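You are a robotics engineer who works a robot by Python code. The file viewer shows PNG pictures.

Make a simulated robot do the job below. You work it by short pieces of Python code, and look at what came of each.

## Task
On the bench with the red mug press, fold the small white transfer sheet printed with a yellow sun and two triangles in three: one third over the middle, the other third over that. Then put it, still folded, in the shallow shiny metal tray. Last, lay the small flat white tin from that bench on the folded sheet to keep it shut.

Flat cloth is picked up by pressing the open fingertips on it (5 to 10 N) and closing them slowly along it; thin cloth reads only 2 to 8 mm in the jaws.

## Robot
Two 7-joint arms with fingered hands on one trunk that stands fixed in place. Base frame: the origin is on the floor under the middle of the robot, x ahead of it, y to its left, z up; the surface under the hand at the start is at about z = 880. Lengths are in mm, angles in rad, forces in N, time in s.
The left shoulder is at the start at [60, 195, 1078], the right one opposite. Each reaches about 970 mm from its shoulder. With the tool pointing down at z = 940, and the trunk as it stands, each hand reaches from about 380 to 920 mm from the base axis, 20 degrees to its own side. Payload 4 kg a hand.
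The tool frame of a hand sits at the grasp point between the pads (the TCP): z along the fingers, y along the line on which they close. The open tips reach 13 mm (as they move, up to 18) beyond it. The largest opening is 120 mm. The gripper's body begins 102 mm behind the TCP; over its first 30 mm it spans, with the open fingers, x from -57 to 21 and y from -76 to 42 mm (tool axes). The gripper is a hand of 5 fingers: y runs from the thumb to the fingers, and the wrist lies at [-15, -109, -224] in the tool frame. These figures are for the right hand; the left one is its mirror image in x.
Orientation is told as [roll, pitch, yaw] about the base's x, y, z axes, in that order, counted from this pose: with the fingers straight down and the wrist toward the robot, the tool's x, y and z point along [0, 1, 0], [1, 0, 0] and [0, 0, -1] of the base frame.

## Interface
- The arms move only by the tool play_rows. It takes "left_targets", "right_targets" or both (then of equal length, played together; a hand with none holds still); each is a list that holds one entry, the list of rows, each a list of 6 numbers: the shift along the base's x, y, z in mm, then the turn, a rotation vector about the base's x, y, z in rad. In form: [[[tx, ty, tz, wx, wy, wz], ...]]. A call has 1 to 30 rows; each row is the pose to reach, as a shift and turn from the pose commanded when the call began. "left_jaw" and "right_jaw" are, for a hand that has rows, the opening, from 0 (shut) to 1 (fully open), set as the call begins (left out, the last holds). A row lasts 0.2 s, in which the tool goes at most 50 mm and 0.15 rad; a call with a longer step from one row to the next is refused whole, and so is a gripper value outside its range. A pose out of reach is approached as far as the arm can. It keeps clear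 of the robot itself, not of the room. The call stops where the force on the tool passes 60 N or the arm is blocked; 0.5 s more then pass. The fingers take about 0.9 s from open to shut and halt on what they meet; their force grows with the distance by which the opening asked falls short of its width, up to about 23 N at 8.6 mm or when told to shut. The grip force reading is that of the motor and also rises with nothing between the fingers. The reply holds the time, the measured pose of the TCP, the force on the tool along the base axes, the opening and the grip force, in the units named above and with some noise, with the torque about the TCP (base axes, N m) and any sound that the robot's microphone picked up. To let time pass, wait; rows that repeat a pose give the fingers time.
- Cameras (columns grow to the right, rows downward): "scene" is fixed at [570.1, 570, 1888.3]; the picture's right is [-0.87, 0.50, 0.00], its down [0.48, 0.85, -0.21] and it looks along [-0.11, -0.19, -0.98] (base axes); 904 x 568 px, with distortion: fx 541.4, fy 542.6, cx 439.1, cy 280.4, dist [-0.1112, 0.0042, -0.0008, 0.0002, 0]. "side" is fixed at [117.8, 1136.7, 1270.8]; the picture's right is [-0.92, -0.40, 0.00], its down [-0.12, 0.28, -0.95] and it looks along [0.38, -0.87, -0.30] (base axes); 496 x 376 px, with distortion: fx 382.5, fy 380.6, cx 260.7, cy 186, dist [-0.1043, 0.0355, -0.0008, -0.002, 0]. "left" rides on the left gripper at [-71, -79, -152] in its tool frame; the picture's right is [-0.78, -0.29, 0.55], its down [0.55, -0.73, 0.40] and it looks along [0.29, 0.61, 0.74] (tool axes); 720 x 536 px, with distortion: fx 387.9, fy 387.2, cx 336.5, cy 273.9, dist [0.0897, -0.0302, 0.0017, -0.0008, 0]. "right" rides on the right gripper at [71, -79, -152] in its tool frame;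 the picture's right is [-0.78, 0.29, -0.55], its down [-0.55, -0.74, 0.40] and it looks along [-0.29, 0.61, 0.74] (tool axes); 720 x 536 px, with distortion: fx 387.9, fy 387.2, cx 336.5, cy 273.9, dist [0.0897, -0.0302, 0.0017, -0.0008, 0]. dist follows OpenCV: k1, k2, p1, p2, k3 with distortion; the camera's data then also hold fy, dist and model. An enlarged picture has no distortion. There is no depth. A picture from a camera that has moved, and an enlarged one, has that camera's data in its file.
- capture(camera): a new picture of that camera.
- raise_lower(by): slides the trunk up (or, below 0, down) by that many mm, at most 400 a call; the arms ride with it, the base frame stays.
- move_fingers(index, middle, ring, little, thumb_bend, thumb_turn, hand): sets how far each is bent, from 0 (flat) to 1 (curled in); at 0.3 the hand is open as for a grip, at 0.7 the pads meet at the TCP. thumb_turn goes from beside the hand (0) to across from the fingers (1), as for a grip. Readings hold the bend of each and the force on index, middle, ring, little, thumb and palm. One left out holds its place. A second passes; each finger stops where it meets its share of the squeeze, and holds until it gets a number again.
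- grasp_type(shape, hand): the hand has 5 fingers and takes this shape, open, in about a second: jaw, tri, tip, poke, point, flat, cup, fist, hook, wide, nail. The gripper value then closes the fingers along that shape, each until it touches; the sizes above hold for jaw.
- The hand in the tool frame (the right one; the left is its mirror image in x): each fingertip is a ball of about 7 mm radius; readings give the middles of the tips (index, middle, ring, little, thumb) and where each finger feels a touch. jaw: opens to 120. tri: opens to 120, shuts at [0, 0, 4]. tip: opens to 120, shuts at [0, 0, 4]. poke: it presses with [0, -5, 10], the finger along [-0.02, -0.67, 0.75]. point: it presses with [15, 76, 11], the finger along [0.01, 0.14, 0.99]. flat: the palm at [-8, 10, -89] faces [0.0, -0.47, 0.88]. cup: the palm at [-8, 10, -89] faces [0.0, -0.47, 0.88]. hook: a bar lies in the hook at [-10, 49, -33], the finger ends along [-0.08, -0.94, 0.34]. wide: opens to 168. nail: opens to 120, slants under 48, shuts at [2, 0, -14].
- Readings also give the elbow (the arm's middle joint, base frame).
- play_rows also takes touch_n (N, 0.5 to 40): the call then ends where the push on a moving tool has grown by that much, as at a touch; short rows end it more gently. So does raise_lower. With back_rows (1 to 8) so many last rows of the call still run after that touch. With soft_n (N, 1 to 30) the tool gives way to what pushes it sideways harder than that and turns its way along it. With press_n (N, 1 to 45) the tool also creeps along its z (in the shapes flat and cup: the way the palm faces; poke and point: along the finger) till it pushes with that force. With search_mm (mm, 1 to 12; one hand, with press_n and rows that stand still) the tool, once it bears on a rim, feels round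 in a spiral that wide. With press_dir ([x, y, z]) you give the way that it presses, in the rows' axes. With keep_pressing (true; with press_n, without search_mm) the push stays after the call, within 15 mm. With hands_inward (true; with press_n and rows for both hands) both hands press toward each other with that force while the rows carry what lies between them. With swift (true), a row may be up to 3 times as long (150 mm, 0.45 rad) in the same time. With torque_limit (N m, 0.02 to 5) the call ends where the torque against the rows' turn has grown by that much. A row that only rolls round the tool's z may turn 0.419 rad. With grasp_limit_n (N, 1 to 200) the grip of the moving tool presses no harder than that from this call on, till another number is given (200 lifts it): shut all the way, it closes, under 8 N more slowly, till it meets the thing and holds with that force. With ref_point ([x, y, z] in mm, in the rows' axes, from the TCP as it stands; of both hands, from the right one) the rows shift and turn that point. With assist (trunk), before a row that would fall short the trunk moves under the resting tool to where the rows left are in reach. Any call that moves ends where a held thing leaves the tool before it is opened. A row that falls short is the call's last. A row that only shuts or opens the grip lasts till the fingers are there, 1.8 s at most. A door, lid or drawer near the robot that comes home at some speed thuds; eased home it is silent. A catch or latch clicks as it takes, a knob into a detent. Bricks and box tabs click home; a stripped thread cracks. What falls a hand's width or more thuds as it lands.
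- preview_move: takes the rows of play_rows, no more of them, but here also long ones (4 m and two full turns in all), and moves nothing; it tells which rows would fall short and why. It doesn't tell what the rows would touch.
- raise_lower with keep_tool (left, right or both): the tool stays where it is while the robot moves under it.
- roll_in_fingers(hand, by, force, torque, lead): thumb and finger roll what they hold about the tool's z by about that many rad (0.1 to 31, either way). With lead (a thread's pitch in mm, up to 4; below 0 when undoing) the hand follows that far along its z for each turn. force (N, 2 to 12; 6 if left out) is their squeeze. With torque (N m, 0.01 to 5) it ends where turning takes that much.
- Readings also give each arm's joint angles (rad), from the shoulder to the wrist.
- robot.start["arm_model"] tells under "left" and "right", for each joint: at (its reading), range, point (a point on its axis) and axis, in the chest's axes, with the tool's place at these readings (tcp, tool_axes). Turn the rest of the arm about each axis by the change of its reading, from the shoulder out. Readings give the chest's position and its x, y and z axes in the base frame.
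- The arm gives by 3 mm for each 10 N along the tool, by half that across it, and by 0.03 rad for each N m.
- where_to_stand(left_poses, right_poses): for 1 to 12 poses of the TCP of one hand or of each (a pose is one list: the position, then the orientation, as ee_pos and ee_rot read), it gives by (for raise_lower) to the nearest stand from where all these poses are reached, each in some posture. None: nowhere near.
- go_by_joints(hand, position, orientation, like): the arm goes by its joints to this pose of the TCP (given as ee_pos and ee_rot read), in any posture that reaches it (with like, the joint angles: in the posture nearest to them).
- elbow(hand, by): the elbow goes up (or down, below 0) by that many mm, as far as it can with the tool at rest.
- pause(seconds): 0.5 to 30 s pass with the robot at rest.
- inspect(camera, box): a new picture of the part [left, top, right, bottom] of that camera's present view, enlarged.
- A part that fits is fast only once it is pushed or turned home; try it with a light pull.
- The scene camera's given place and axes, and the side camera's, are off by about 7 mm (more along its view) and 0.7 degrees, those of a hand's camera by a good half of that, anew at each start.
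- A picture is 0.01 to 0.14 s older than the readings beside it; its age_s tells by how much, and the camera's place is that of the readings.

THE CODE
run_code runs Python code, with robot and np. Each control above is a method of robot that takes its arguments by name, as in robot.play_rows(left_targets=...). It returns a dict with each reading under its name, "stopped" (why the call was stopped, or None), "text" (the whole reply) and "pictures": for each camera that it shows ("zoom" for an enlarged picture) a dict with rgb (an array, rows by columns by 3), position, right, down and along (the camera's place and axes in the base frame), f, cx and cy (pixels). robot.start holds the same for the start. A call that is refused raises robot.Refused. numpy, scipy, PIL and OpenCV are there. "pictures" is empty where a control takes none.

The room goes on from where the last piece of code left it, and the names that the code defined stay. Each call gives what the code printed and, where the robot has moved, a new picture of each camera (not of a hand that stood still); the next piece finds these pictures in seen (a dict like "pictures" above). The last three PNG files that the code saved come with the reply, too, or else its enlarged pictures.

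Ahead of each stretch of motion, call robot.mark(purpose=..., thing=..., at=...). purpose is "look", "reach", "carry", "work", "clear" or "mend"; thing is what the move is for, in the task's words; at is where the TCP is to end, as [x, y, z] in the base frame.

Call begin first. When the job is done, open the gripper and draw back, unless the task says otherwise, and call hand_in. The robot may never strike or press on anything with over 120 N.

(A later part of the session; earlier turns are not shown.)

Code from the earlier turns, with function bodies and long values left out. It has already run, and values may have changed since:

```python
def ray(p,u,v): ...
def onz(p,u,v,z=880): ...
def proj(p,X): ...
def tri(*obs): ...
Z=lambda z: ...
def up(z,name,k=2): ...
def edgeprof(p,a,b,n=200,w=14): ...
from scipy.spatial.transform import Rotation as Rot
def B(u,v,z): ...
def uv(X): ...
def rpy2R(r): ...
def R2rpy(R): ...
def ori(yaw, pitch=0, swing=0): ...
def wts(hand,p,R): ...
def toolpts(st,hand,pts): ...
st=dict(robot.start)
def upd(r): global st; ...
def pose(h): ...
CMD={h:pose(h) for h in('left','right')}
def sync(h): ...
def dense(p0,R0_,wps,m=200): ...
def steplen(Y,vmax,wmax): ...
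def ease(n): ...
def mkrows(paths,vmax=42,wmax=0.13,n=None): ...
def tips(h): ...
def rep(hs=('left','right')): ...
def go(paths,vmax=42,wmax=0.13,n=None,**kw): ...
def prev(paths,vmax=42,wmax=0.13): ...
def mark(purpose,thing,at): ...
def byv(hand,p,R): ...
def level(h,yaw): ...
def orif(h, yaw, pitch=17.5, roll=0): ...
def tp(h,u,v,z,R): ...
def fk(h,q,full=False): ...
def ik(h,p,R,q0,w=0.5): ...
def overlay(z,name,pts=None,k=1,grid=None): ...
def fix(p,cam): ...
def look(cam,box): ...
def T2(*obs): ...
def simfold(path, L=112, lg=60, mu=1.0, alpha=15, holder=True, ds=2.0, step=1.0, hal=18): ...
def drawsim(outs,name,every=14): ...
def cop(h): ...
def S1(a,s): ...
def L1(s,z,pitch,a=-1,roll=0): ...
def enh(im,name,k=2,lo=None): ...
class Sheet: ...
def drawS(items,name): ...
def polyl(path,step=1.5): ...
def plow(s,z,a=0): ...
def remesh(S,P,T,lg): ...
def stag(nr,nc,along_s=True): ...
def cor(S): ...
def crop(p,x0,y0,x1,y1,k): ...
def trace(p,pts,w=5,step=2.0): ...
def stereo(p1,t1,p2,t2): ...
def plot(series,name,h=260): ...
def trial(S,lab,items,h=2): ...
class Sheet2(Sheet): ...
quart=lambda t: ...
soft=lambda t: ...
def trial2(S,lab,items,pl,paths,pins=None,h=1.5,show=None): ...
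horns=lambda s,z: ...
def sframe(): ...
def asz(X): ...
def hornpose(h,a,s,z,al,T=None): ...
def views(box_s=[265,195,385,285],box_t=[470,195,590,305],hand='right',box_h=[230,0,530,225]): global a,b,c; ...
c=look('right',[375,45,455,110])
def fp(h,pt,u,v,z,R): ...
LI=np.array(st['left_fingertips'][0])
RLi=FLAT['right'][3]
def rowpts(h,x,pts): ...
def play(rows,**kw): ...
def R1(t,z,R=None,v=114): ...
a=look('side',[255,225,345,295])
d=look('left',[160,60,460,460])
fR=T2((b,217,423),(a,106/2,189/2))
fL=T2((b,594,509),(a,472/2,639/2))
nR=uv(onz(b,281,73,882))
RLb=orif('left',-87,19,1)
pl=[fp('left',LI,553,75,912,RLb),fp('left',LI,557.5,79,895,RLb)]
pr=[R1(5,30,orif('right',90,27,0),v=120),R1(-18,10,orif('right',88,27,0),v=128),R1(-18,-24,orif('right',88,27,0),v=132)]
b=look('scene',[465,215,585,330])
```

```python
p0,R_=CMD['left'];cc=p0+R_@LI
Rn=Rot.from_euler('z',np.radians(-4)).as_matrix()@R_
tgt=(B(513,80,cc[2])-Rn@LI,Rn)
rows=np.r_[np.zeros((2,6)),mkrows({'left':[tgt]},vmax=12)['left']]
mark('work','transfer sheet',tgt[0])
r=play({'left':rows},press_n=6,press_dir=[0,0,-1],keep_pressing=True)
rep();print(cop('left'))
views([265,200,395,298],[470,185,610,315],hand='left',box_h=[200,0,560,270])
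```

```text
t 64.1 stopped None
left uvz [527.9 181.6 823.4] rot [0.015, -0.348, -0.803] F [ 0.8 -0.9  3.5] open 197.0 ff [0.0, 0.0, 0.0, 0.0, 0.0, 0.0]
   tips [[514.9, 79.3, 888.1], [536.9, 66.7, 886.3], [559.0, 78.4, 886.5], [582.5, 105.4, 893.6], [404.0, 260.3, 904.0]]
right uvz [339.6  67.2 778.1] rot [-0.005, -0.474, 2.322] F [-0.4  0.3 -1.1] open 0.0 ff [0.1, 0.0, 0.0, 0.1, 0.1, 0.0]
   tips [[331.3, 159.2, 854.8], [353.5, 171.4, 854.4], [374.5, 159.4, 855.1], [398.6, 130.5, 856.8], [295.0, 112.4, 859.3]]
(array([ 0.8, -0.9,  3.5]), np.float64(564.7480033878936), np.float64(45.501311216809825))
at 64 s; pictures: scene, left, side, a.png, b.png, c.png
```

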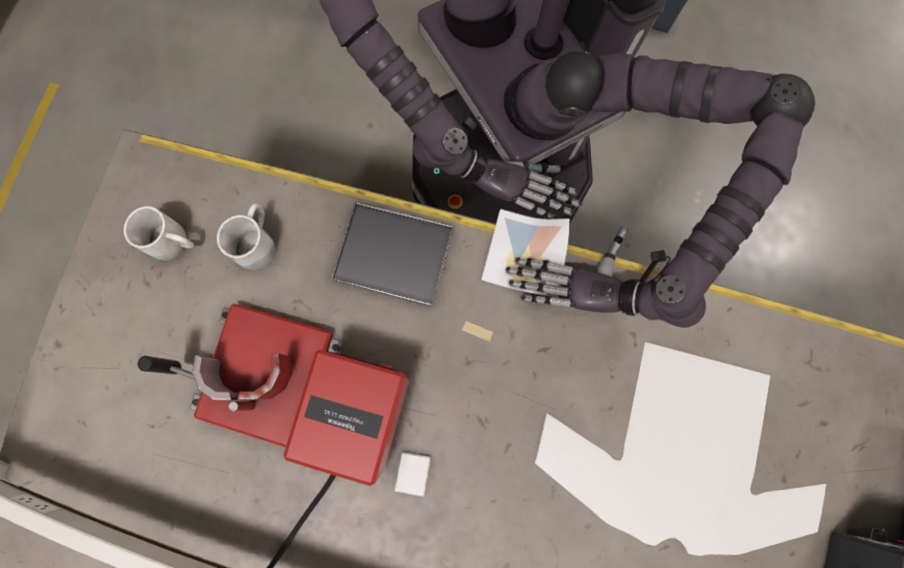

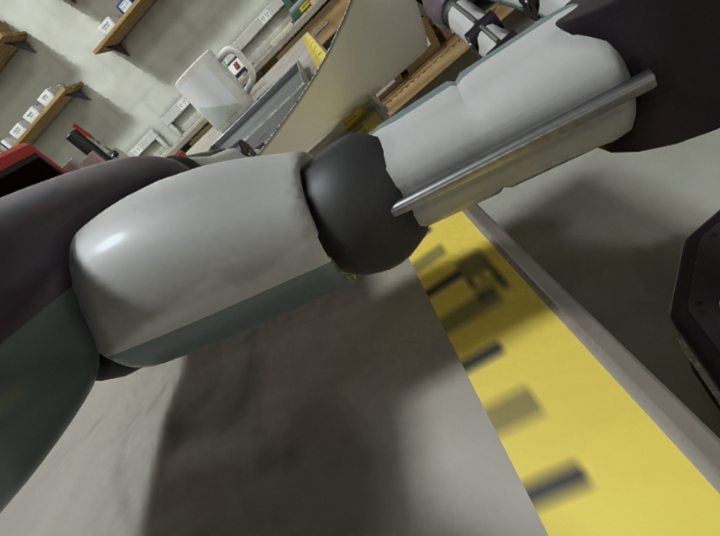

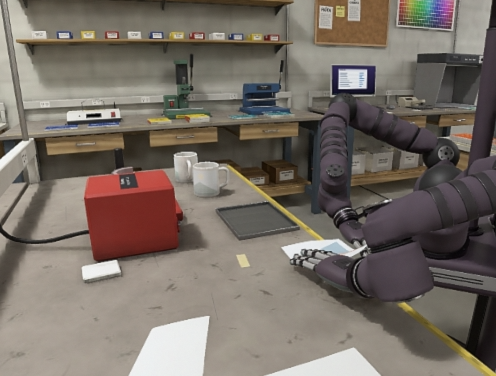

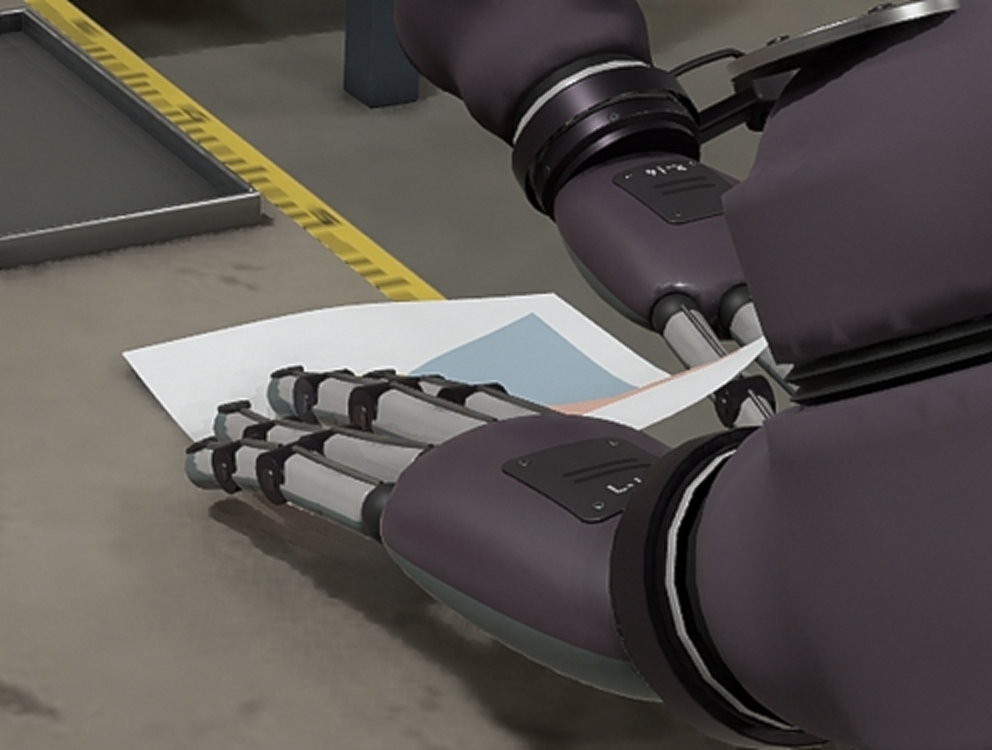

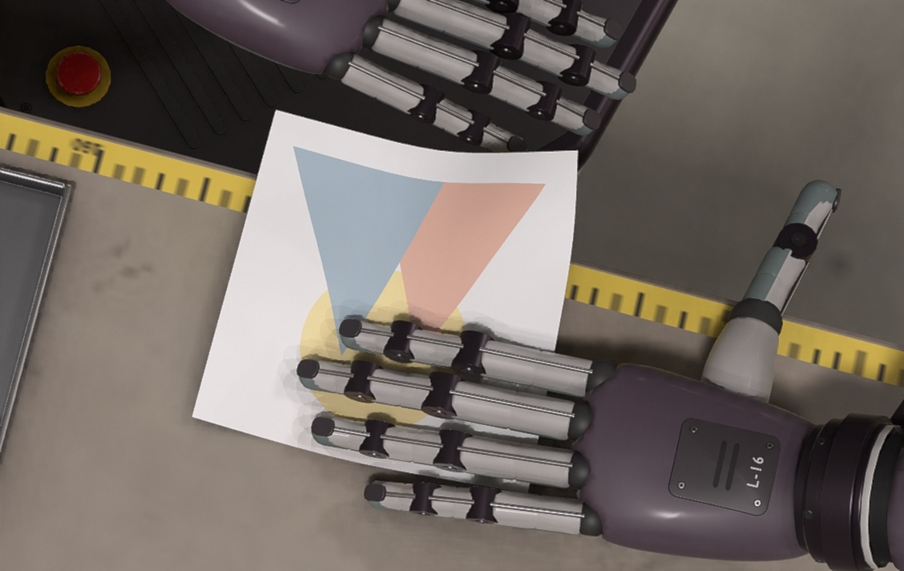

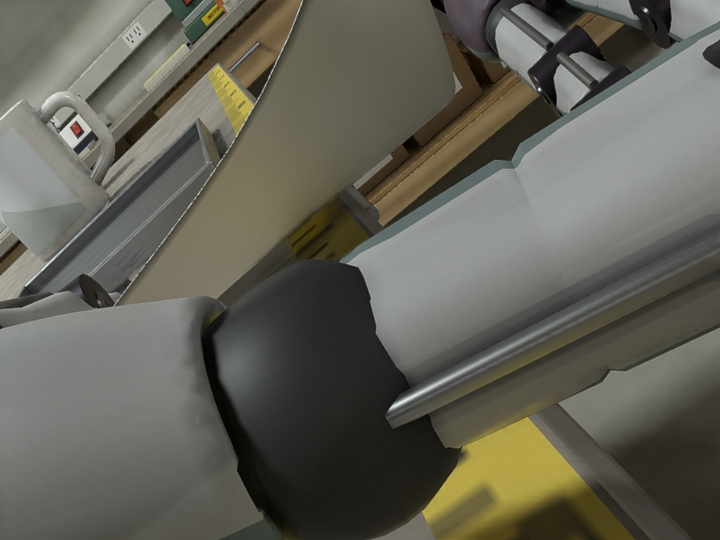

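```python
print(uv(onz(b,275,110,881)),T2((b,192,416),(a,121/2,353/2)),T2((b,275,110),(a,553/2,293/2)))
U0=420
def R1(t,z,yaw=95,roll=0,pitch=27,v=118): return fp('right',RLi,U0+t,v,880.5+z,orif('right',yaw,pitch,roll))
pr=[R1(-8,-28,92,v=124),R1(9,-26,93),R1(12,-5,94),R1(19,21),R1(31,40,roll=-4),R1(50,50,roll=-9),R1(69,49,roll=-14)]
prev({'right':pr+[R1(80,41,roll=-18),R1(80,31,roll=-20),R1(65,15,roll=-20),R1(62,8,roll=0)]},vmax=12)
mark('work','transfer sheet',pr[-1][0])
go({'right':pr},vmax=12)
rep();print(cop('left'))
views([265,195,385,285],[470,195,590,305],hand='left',box_h=[200,0,560,270])
```

```text
[419.   20.1 881. ] (array([566.7,  19. , 884.1]), [0.3, 0.3]) (array([417.2,  20.5, 878.4]), [0.8, 0.8])
22 every row is in reach
right fingertips at the last pose, as now bent (base frame): [[193.0, 387.0, 887.0], [198.0, 413.0, 885.0], [221.0, 422.0, 886.0], [258.0, 422.0, 889.0], [208.0, 330.0, 892.0]]
t 67.7 stopped None
left uvz [527.3 180.7 821.9] rot [0.018, -0.354, -0.804] F [0.1 1.7 5.8] open 197.1 ff [0.0, 0.1, 0.0, 0.0, 0.0, 0.0]
   tips [[513.2, 79.6, 887.9], [534.4, 65.5, 886.6], [558.1, 77.8, 885.7], [581.7, 105.0, 892.7], [403.1, 259.9, 901.6]]
right uvz [420.6  43.6 866.7] rot [0.27, -0.459, 2.322] F [-0.6 -0.8  0. ] open 0.0 ff [0.0, 0.0, 0.1, 0.0, 0.1, 0.0]
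   tips [[419.9, 135.5, 944.0], [439.7, 150.3, 938.2], [461.5, 141.0, 933.6], [488.7, 115.2, 929.2], [391.8, 84.8, 956.6]]
(array([0.1, 1.7, 5.8]), np.float64(538.4593755743105), np.float64(87.94213888639736))
at 68 s; pictures: scene, right, side, a.png, b.png, c.png
```

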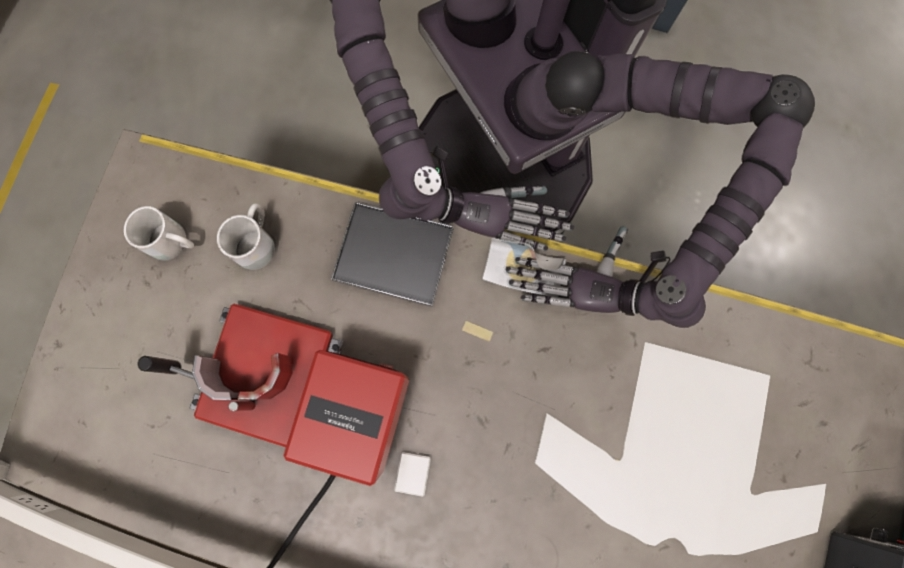

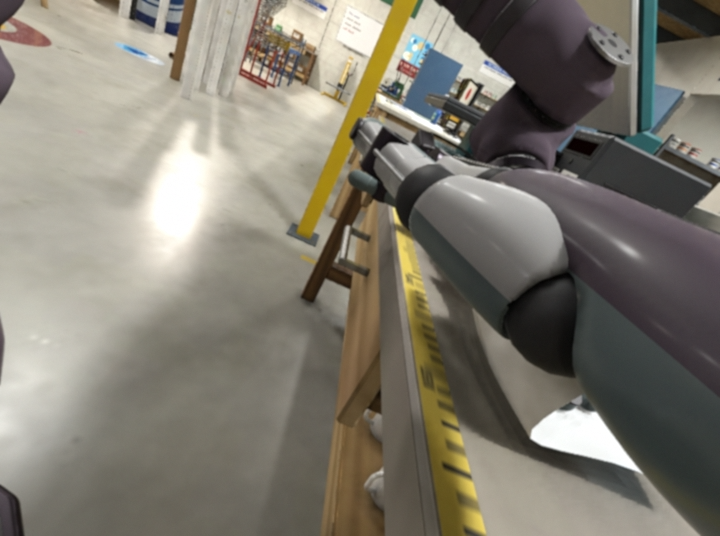

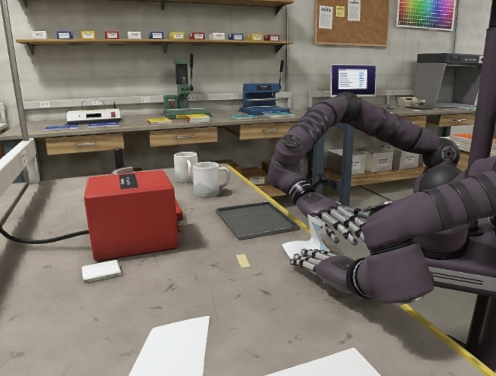

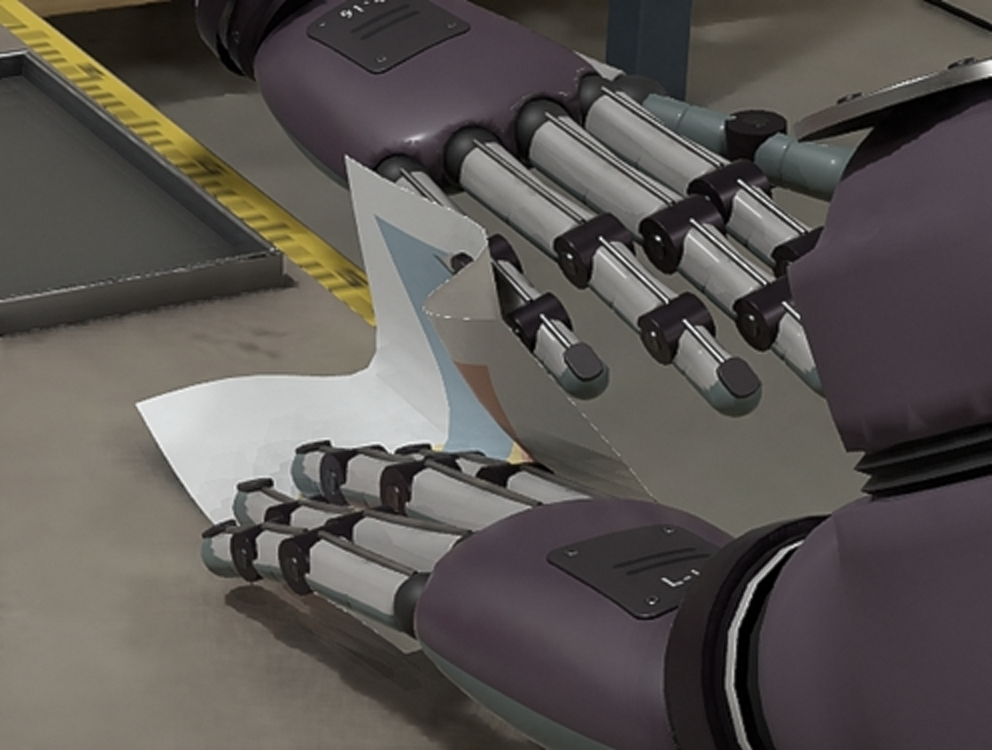

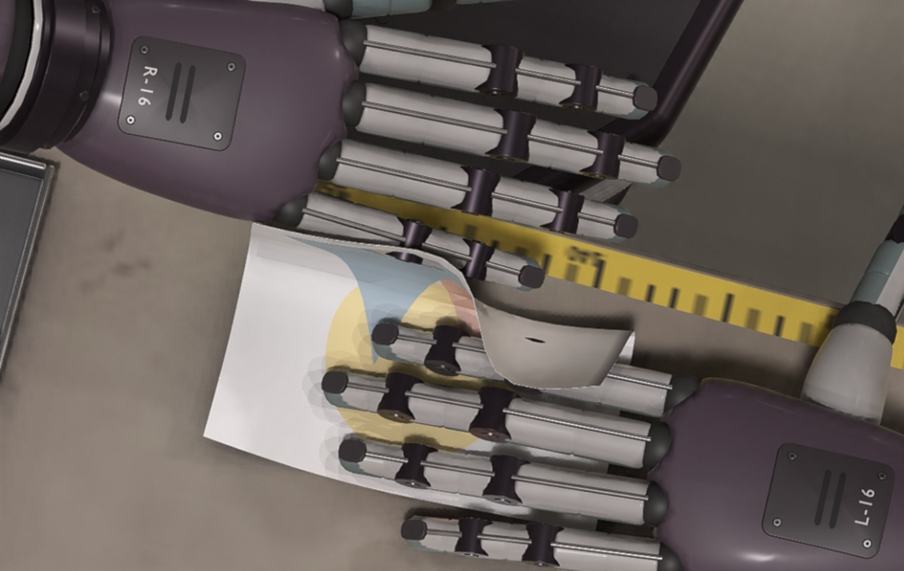

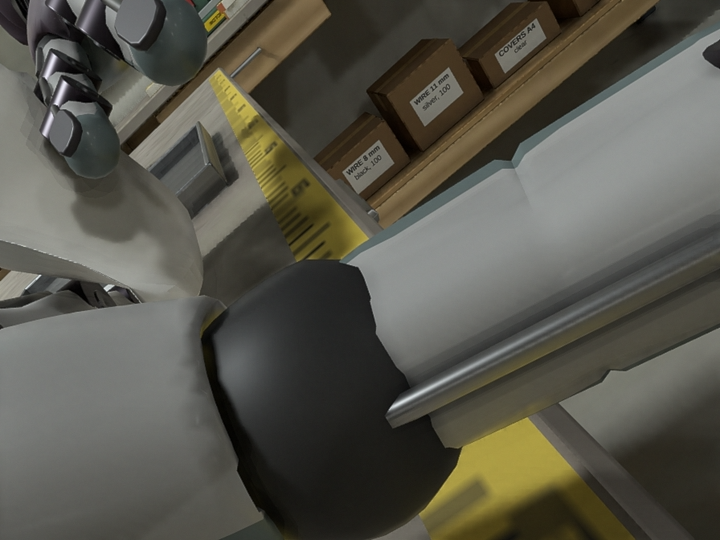

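```python
pr=[R1(80,44,roll=-17,v=120),R1(85,35,roll=-18,v=123)]
mark('work','transfer sheet',pr[-1][0])
go({'right':pr},vmax=7)
rep();print(cop('left'))
views([275,205,375,280],[475,205,585,300],hand='left',box_h=[160,0,460,225])
```

```text
t 69.2 stopped None
left uvz [527.1 180.8 821.5] rot [0.014, -0.356, -0.803] F [1.4 1.3 6.9] open 197.5 ff [0.1, 0.1, 0.0, 0.1, 0.0, 0.1]
   tips [[514.2, 78.6, 887.9], [535.8, 66.0, 885.8], [557.8, 77.3, 886.0], [581.8, 105.2, 892.2], [403.3, 260.2, 901.6]]
right uvz [433.2  49.2 859.3] rot [0.343, -0.453, 2.287] F [-0.8 -0.8 -0.4] open 0.0 ff [0.0, 0.0, 0.1, 0.0, 0.0, 0.0]
   tips [[437.8, 141.4, 936.2], [457.3, 156.1, 929.1], [478.7, 146.7, 923.1], [503.7, 120.1, 918.1], [410.5, 90.7, 950.8]]
(array([1.4, 1.3, 6.9]), np.float64(547.3365163736654), np.float64(74.77193054451318))
at 69 s; pictures: scene, right, side, a.png, b.png, c.png
```

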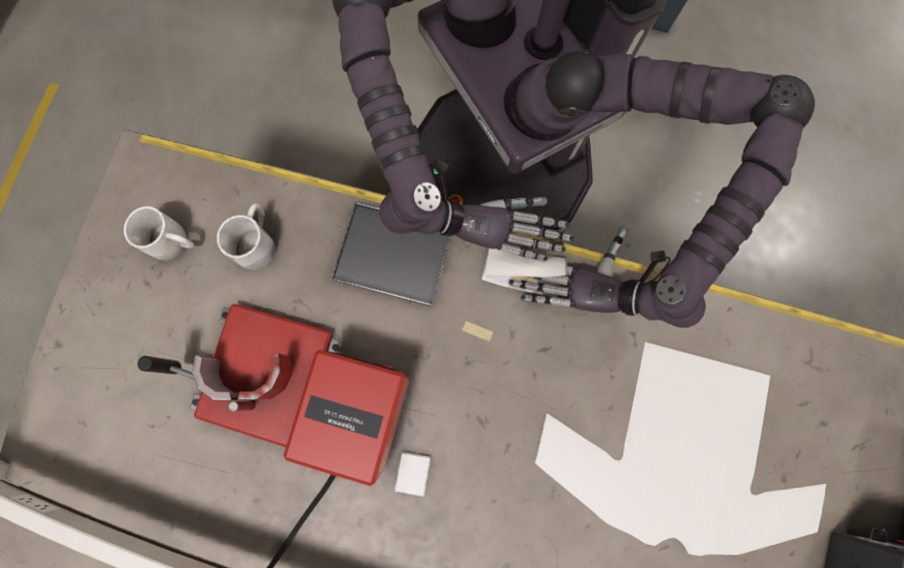

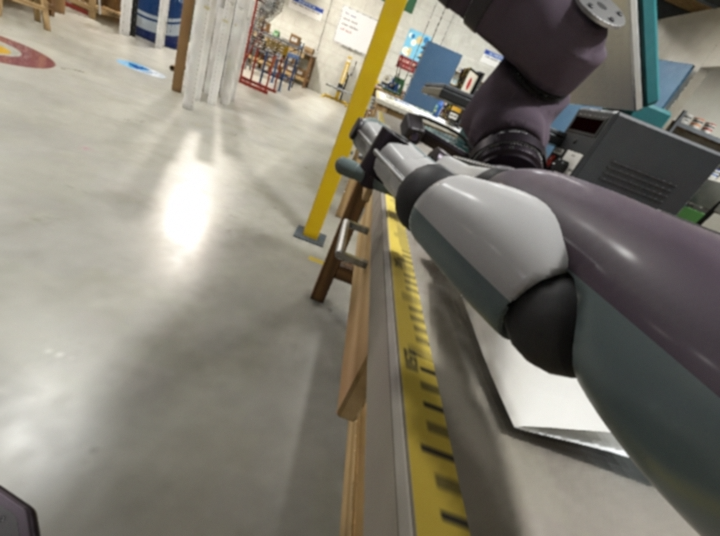

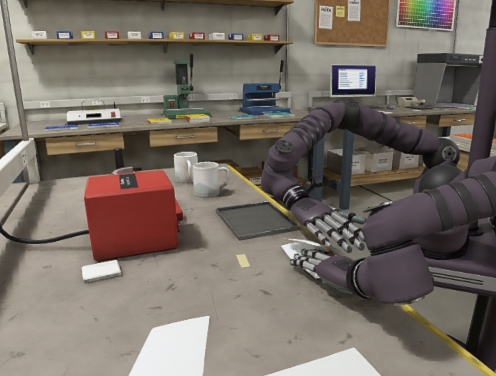

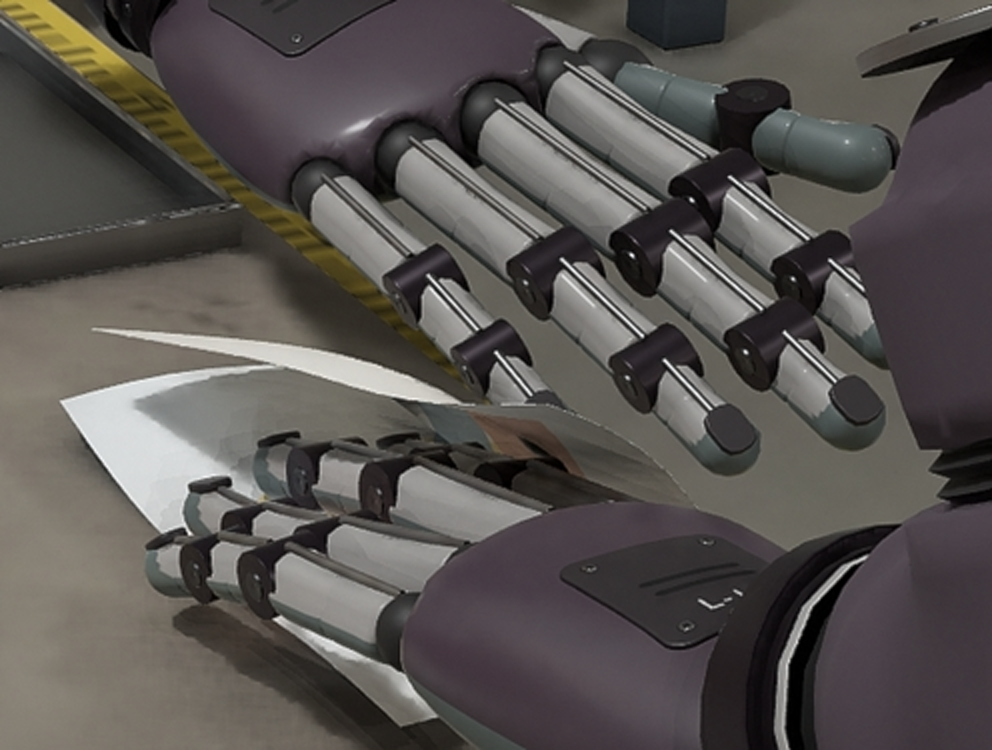

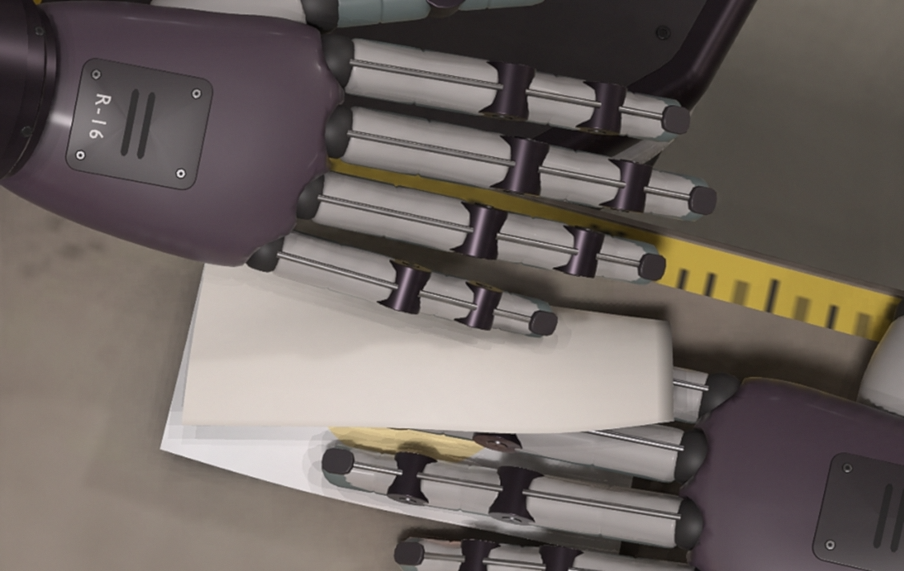

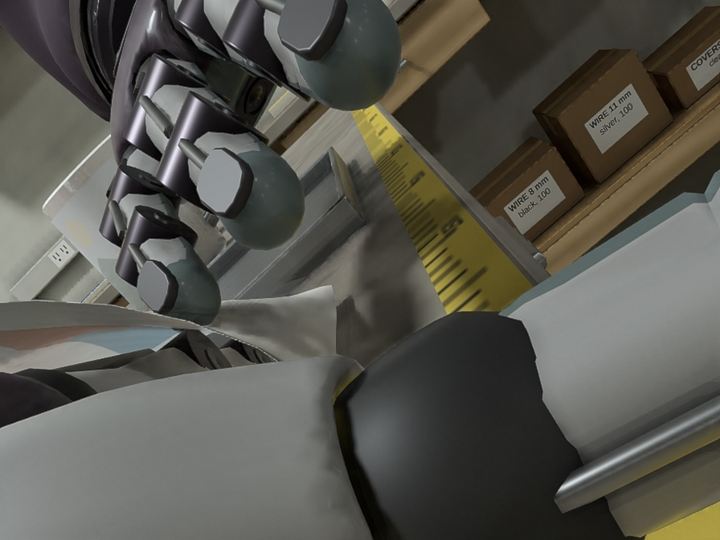

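```python
c2=look('right',[450,360,660,490]);overlay(c2,'c.png',pts=[])
a2=look('side',[277,228,337,273]);overlay(a2,'a.png',k=2,pts=[])
c3=look('left',[170,130,330,220]);overlay(c3,'b.png',pts=[])
print('flapR',T2((b,184,424),(a,92/2,329/2)),'farR',T2((b,160.5,449),(a,60/2,402/2)))
print('flapL',[uv(onz(b,671,423,z)) for z in(915,925)],'foldL',[uv(onz(b,668,321,z)) for z in(895,905)],'foldR',uv(onz(b,206,262,886)))
print(uv(onz(seen['right'],514,427,884)))
```

```text
flapR (array([561.8,  24.7, 907.1]), [0.7, 0.7]) farR (array([567.1,  19.9, 887.6]), [0.5, 0.5])
flapL [array([524.4, 169.7, 915. ]), array([527.2, 168. , 925. ])] foldL [array([486.3, 165.1, 895. ]), array([489.5, 163.5, 905. ])] foldR [503.5  18.7 886. ]
[502.4  19.4 884. ]
at 69 s; pictures: c.png, a.png, b.png
```

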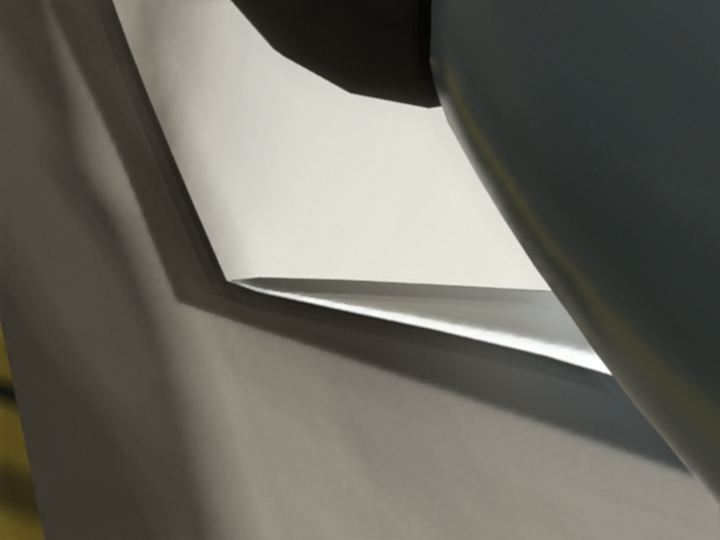

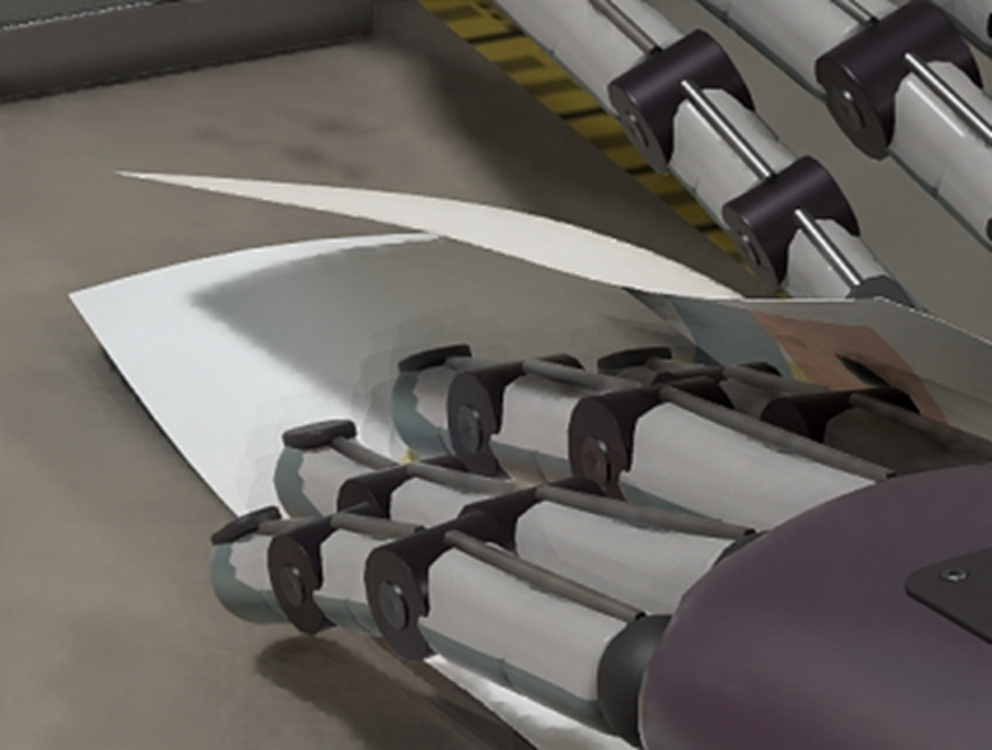

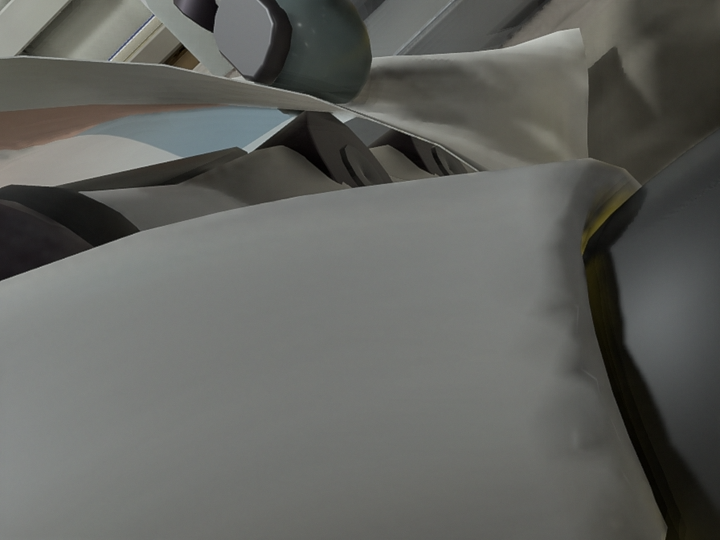

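```python
import inspect as _i
rep()
views([265,195,385,285],[470,195,590,305],'right',[450,360,660,490])
```

```text
t 69.2 stopped None
left uvz [527.1 180.8 821.5] rot [0.014, -0.356, -0.803] F [1.4 1.3 6.9] open 197.5 ff [0.1, 0.1, 0.0, 0.1, 0.0, 0.1]
   tips [[514.2, 78.6, 887.9], [535.8, 66.0, 885.8], [557.8, 77.3, 886.0], [581.8, 105.2, 892.2], [403.3, 260.2, 901.6]]
right uvz [433.2  49.2 859.3] rot [0.343, -0.453, 2.287] F [-0.8 -0.8 -0.4] open 0.0 ff [0.0, 0.0, 0.1, 0.0, 0.0, 0.0]
   tips [[437.8, 141.4, 936.2], [457.3, 156.1, 929.1], [478.7, 146.7, 923.1], [503.7, 120.1, 918.1], [410.5, 90.7, 950.8]]
at 69 s; pictures: a.png, b.png, c.png
```

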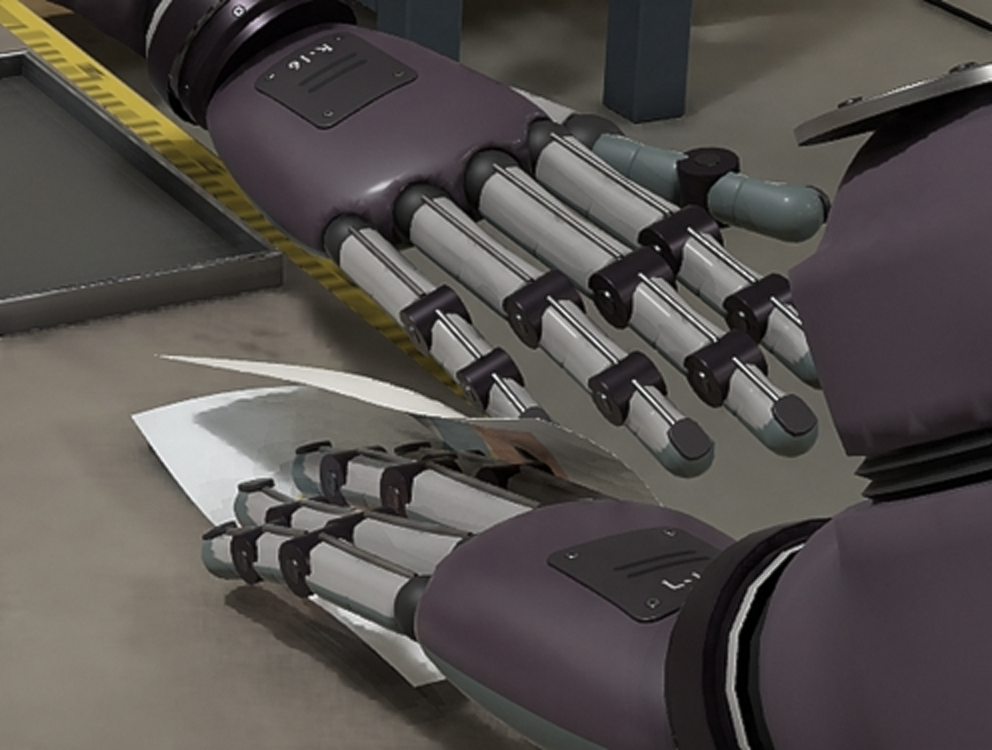

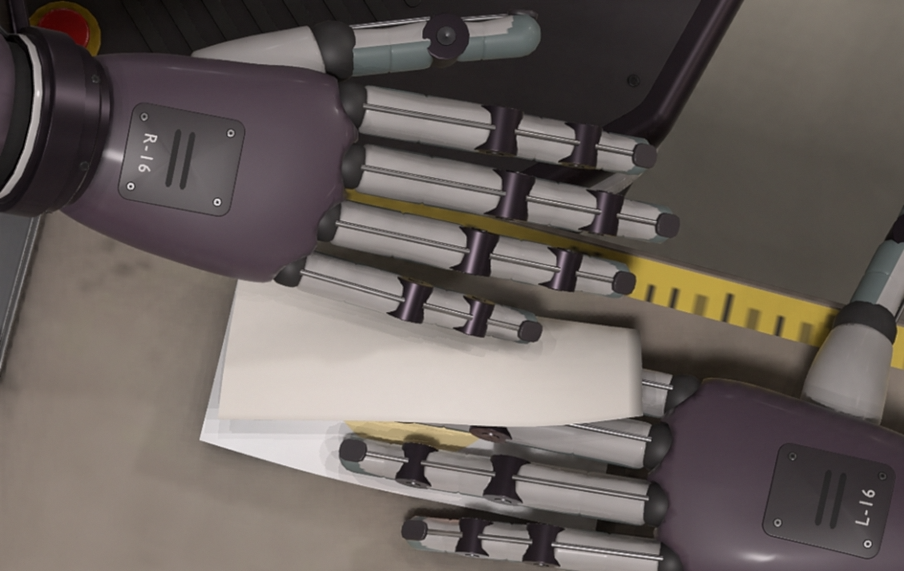

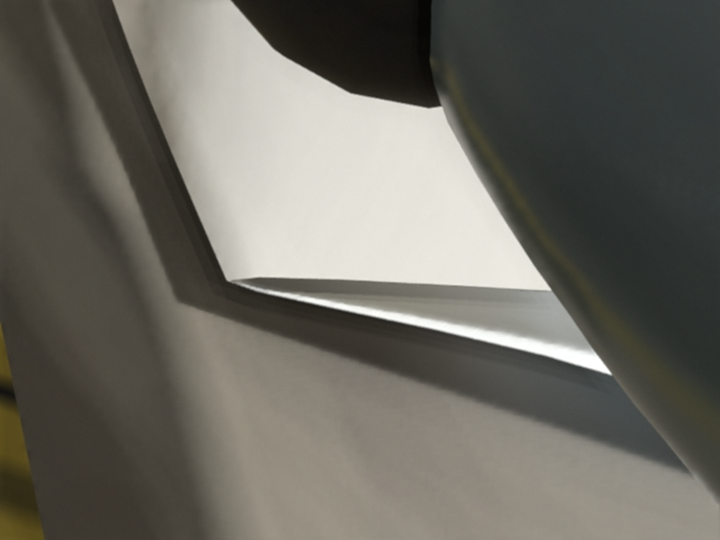

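```python
pl=look('left',[0,0,720,536]);overlay(pl,'a.png',pts=[])
pr=look('right',[0,0,720,536]);overlay(pr,'b.png',pts=[])
ps=look('scene',[485,235,565,300]);overlay(ps,'c.png',pts=[])
for p in (pl,pr,ps): print(uv(p['position']),p['rgb'].shape,p['f'])
```

```text
[457.4 309.5 935.2] (540, 720, 3) 403.4
[407.9 -94.4 973.9] (540, 720, 3) 403.4
[ 802.1   -0.1 1889.2] (571, 904, 3) 4733.2
at 69 s; pictures: a.png, b.png, c.png
```

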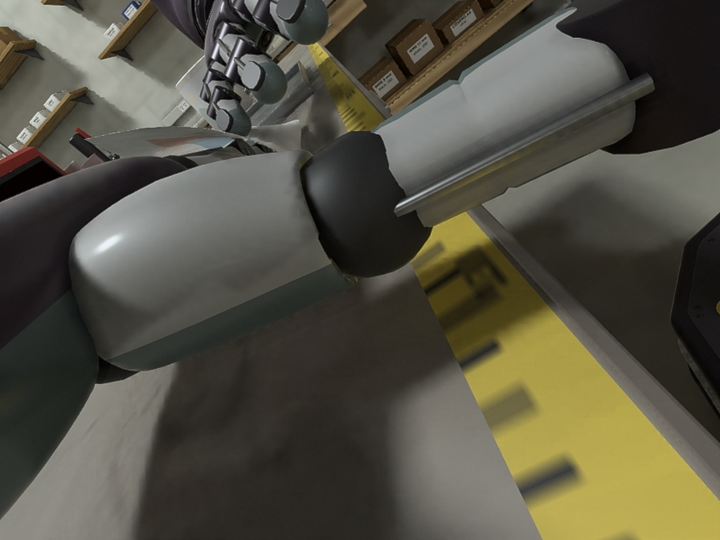

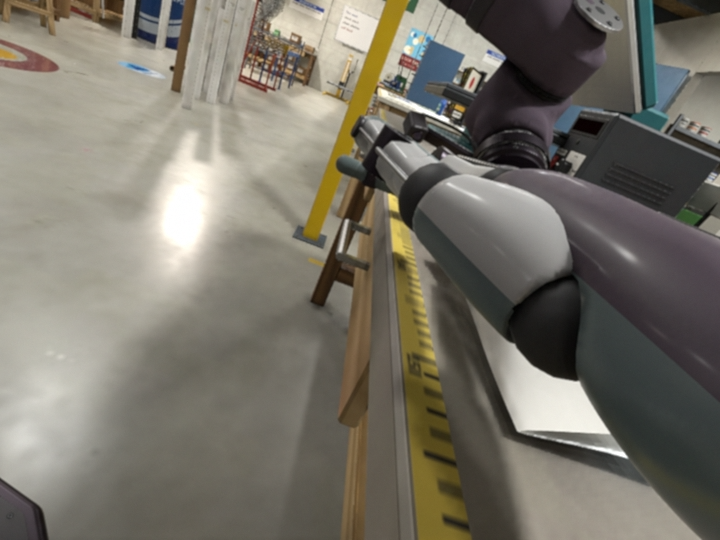

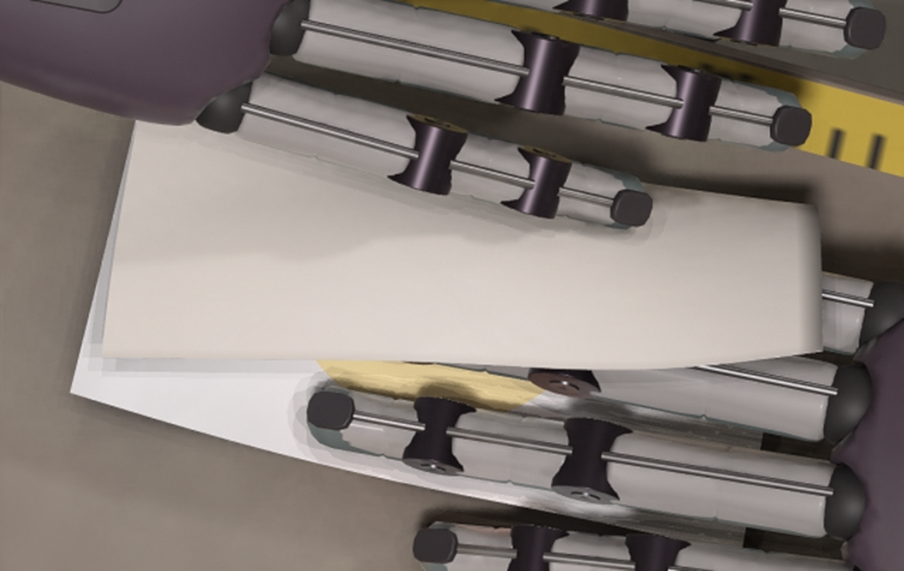

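```python
print('flapR',T2((ps,104,357),(a,158/2,355/2)))
print('farR',T2((ps,71,393),(a,132/2,416/2)))
for z in (880,885,890,895): print('vertex',z,uv(onz(c,228,281,z)), 'shadow',uv(onz(c,180,300,880)))
for z in (885,895,905): print('scene right edge top',z,uv(onz(ps,136,121,z)))
for z in (895,905,915): print('scene left fold',z,uv(onz(ps,812,205,z)),'flapL',uv(onz(ps,822,350,z)))
print('farL side',[uv(onz(a,415/2,686/2,z)) for z in (880,885,890,900)])
for k in st:
    if k not in('pictures','text'): print(k,st[k])
```

```text
flapR (array([561.8,  24.5, 907.2]), [0.9, 0.9])
farR (array([566.9,  20. , 887.7]), [0.6, 0.6])
vertex 880 [506.9  24.6 880. ] shadow [499.2  18.8 880. ]
vertex 885 [501.7  18.2 885. ] shadow [499.2  18.8 880. ]
vertex 890 [496.4  11.9 890. ] shadow [499.2  18.8 880. ]
vertex 895 [491.1   5.6 895. ] shadow [499.2  18.8 880. ]
scene right edge top 885 [503.7  18.5 885. ]
scene right edge top 895 [506.7  18.3 895. ]
scene right edge top 905 [509.7  18.1 905. ]
scene left fold 895 [486.4 164.5 895. ] flapL [517.4 173.5 895. ]
scene left fold 905 [489.6 162.8 905. ] flapL [520.3 171.7 905. ]
scene left fold 915 [492.7 161.2 915. ] flapL [523.1 170.  915. ]
farL side [array([554.9, 158.6, 880. ]), array([559.1, 165.7, 885. ]), array([563.4, 172.9, 890. ]), array([571.8, 187.1, 900. ])]
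stopped None
time 69.2
left_ee_pos [244.9, 500.6, 821.5]
left_ee_rot [0.014, -0.356, -0.803]
left_wrist_force [0.1, 1.9, 6.9]
left_torque [-0.53, -0.61, 0.05]
left_opening 197.5
left_gripper_force 0.1
left_shape fingers
left_bend [0.0, 0.0, 0.0, 0.0, 0.06, 0.05]
left_finger forces [0.1, 0.1, 0.0, 0.1, 0.0, 0.1]
left_fingertips [[-10.8, 119.1, -26.7], [11.0, 129.9, -20.2], [32.8, 119.0, -24.1], [56.5, 94.6, -39.5], [-123.8, -44.5, -103.7]]
left_joint angles [-0.607, -0.908, -1.386, 2.039, -0.148, 1.101, -1.662]
left_elbow [-145.9, 445.4, 1140.4]
right_ee_pos [271.5, 341.1, 859.3]
right_ee_rot [0.343, -0.453, 2.287]
right_wrist_force [0.0, -1.1, -0.4]
right_torque [0.12, 0.0, -0.01]
right_opening 0.0
right_gripper_force 0.0
right_shape flat
right_bend [0.0, 0.0, 0.0, 0.01, 0.34, 0.0]
right_finger forces [0.0, 0.0, 0.1, 0.0, 0.0, 0.0]
right_fingertips [[11.3, 116.6, -26.5], [-10.5, 127.9, -20.1], [-31.9, 118.2, -25.7], [-55.0, 93.7, -40.7], [45.8, 75.9, -52.5]]
right_joint angles [-0.44, 1.267, 0.77, 1.295, 0.215, 1.089, -1.33]
right_elbow [358.3, -59.9, 1128.8]
trunk travel left (down, up) [-420.0, 170.0]
chest position [-0.4, 2.1, 996.8]
chest axes [[1.0, 0.0, -0.0005], [0.0, 1.0, -0.0019], [0.0005, 0.0019, 1.0]]
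arm_model {'left': {'at': [0.45536, -0.37402, 0.03875, 2.15007, 0.00908, 0.64298, -0.53739], 'range': [[-2.25147, 2.25147], [-1.46608, 2.05949], [-2.56563, 2.56563], [0.03491, 2.56563], [-2.86234, 2.86234], [-2.00713, 2.00713], [-3.00197, 3.00197]], 'point': [[59.0, 136.7, -155.6], [58.8, 193.5, 0.5], [24.0, 211.2, 98.8], [-25.1, 270.4, 336.1], [83.3, 320.3, 332.7], [271.6, 450.0, 233.9], [313.8, 450.0, 178.0]], 'axis': [[-0.001, 0.342, 0.9397], [-0.4395, 0.844, -0.3076], [0.3292, -0.1673, -0.9293], [-0.4067, 0.8631, -0.2995], [-0.8934, -0.3072, 0.3279], [-0.4085, 0.8594, -0.3076], [-0.6026, -0.0008, 0.798]], 'slides': [False, False, False, False, False, False, False], 'tcp': [380.5, 435.2, 10.3], 'tool_axes': [[0.0, 1.0, 0.001], [1.0, 0.0, 0.001], [0.001, 0.001, -1.0]]}, 'right': {'at': [-0.59795, 0.49655, 0.10978, 1.42506, 2.30959, -1.02974, -2.19597], 'range': [[-2.25147, 2.25147], [-1.46608, 2.05949], [-2.56563, 2.56563], [0.03491, 2.56563], [-2.86234, 2.86234], [-2.00713, 2.00713], [-3.00197, 3.00197]], 'point': [[59.0, -138.6, -155.9], [58.8, -195.7, 0.2], [100.3, -201.1, 97.2], [222.1, -186.8, 314.5], [313.6, -113.9, 337.9], [442.6, 91.3, 280.3], [484.8, 91.4, 224.4]], 'axis': [[0.001, 0.3438, -0.939], [-0.5633, 0.7761, 0.2836], [0.3927, -0.0505, 0.9183], [-0.6395, 0.7026, 0.3121], [0.711, 0.6949, -0.1077], [0.6469, -0.5862, 0.4877], [0.6026, 0.0009, -0.7981]], 'slides': [False, False, False, False, False, False, False], 'tcp': [551.4, 106.6, 56.8], 'tool_axes': [[0.0004, 1.0, 0.0015], [1.0, -0.0004, 0.0009], [0.0009, 0.0015, -1.0]]}}
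left joints allow a turn about the tool's z of [2.443, -1.745]
right joints allow a turn about the tool's z of [3.665, -1.047]
stopped in row 8 (right hand) the force on the tool changed by as much as was asked; the commanded pose now lies on the row's line, as far along as the tool got
right_still pressing with 5
left_mean force [-0.18, 0.03, 0.06]
right_mean force [-0.06, 0.19, 7.05]
taken 
stopped in row 4 (right hand) the held thing left the tool; the commanded pose is now the measured one
stopped in row 10 (left hand) the force on the tool changed by as much as was asked; the commanded pose now lies on the row's line, as far along as the tool got
stopped in row 7 (left hand) the held thing left the tool; the commanded pose is now the measured one
stopped in row 5 (left hand) the force on the tool changed by as much as was asked; the commanded pose now lies on the row's line, as far along as the tool got
left_still pressing with 6
at 69 s; pictures: none, as the robot has not moved
```

```python
z1=look('right',[490,390,610,480]);overlay(z1,'a.png',pts=[])
z2=look('left',[130,100,290,190]);overlay(z2,'b.png',pts=[])
z3=look('side',[280,225,360,285]);overlay(z3,'c.png',pts=[],k=2)
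```

```text
at 69 s; pictures: a.png, b.png, c.png
```

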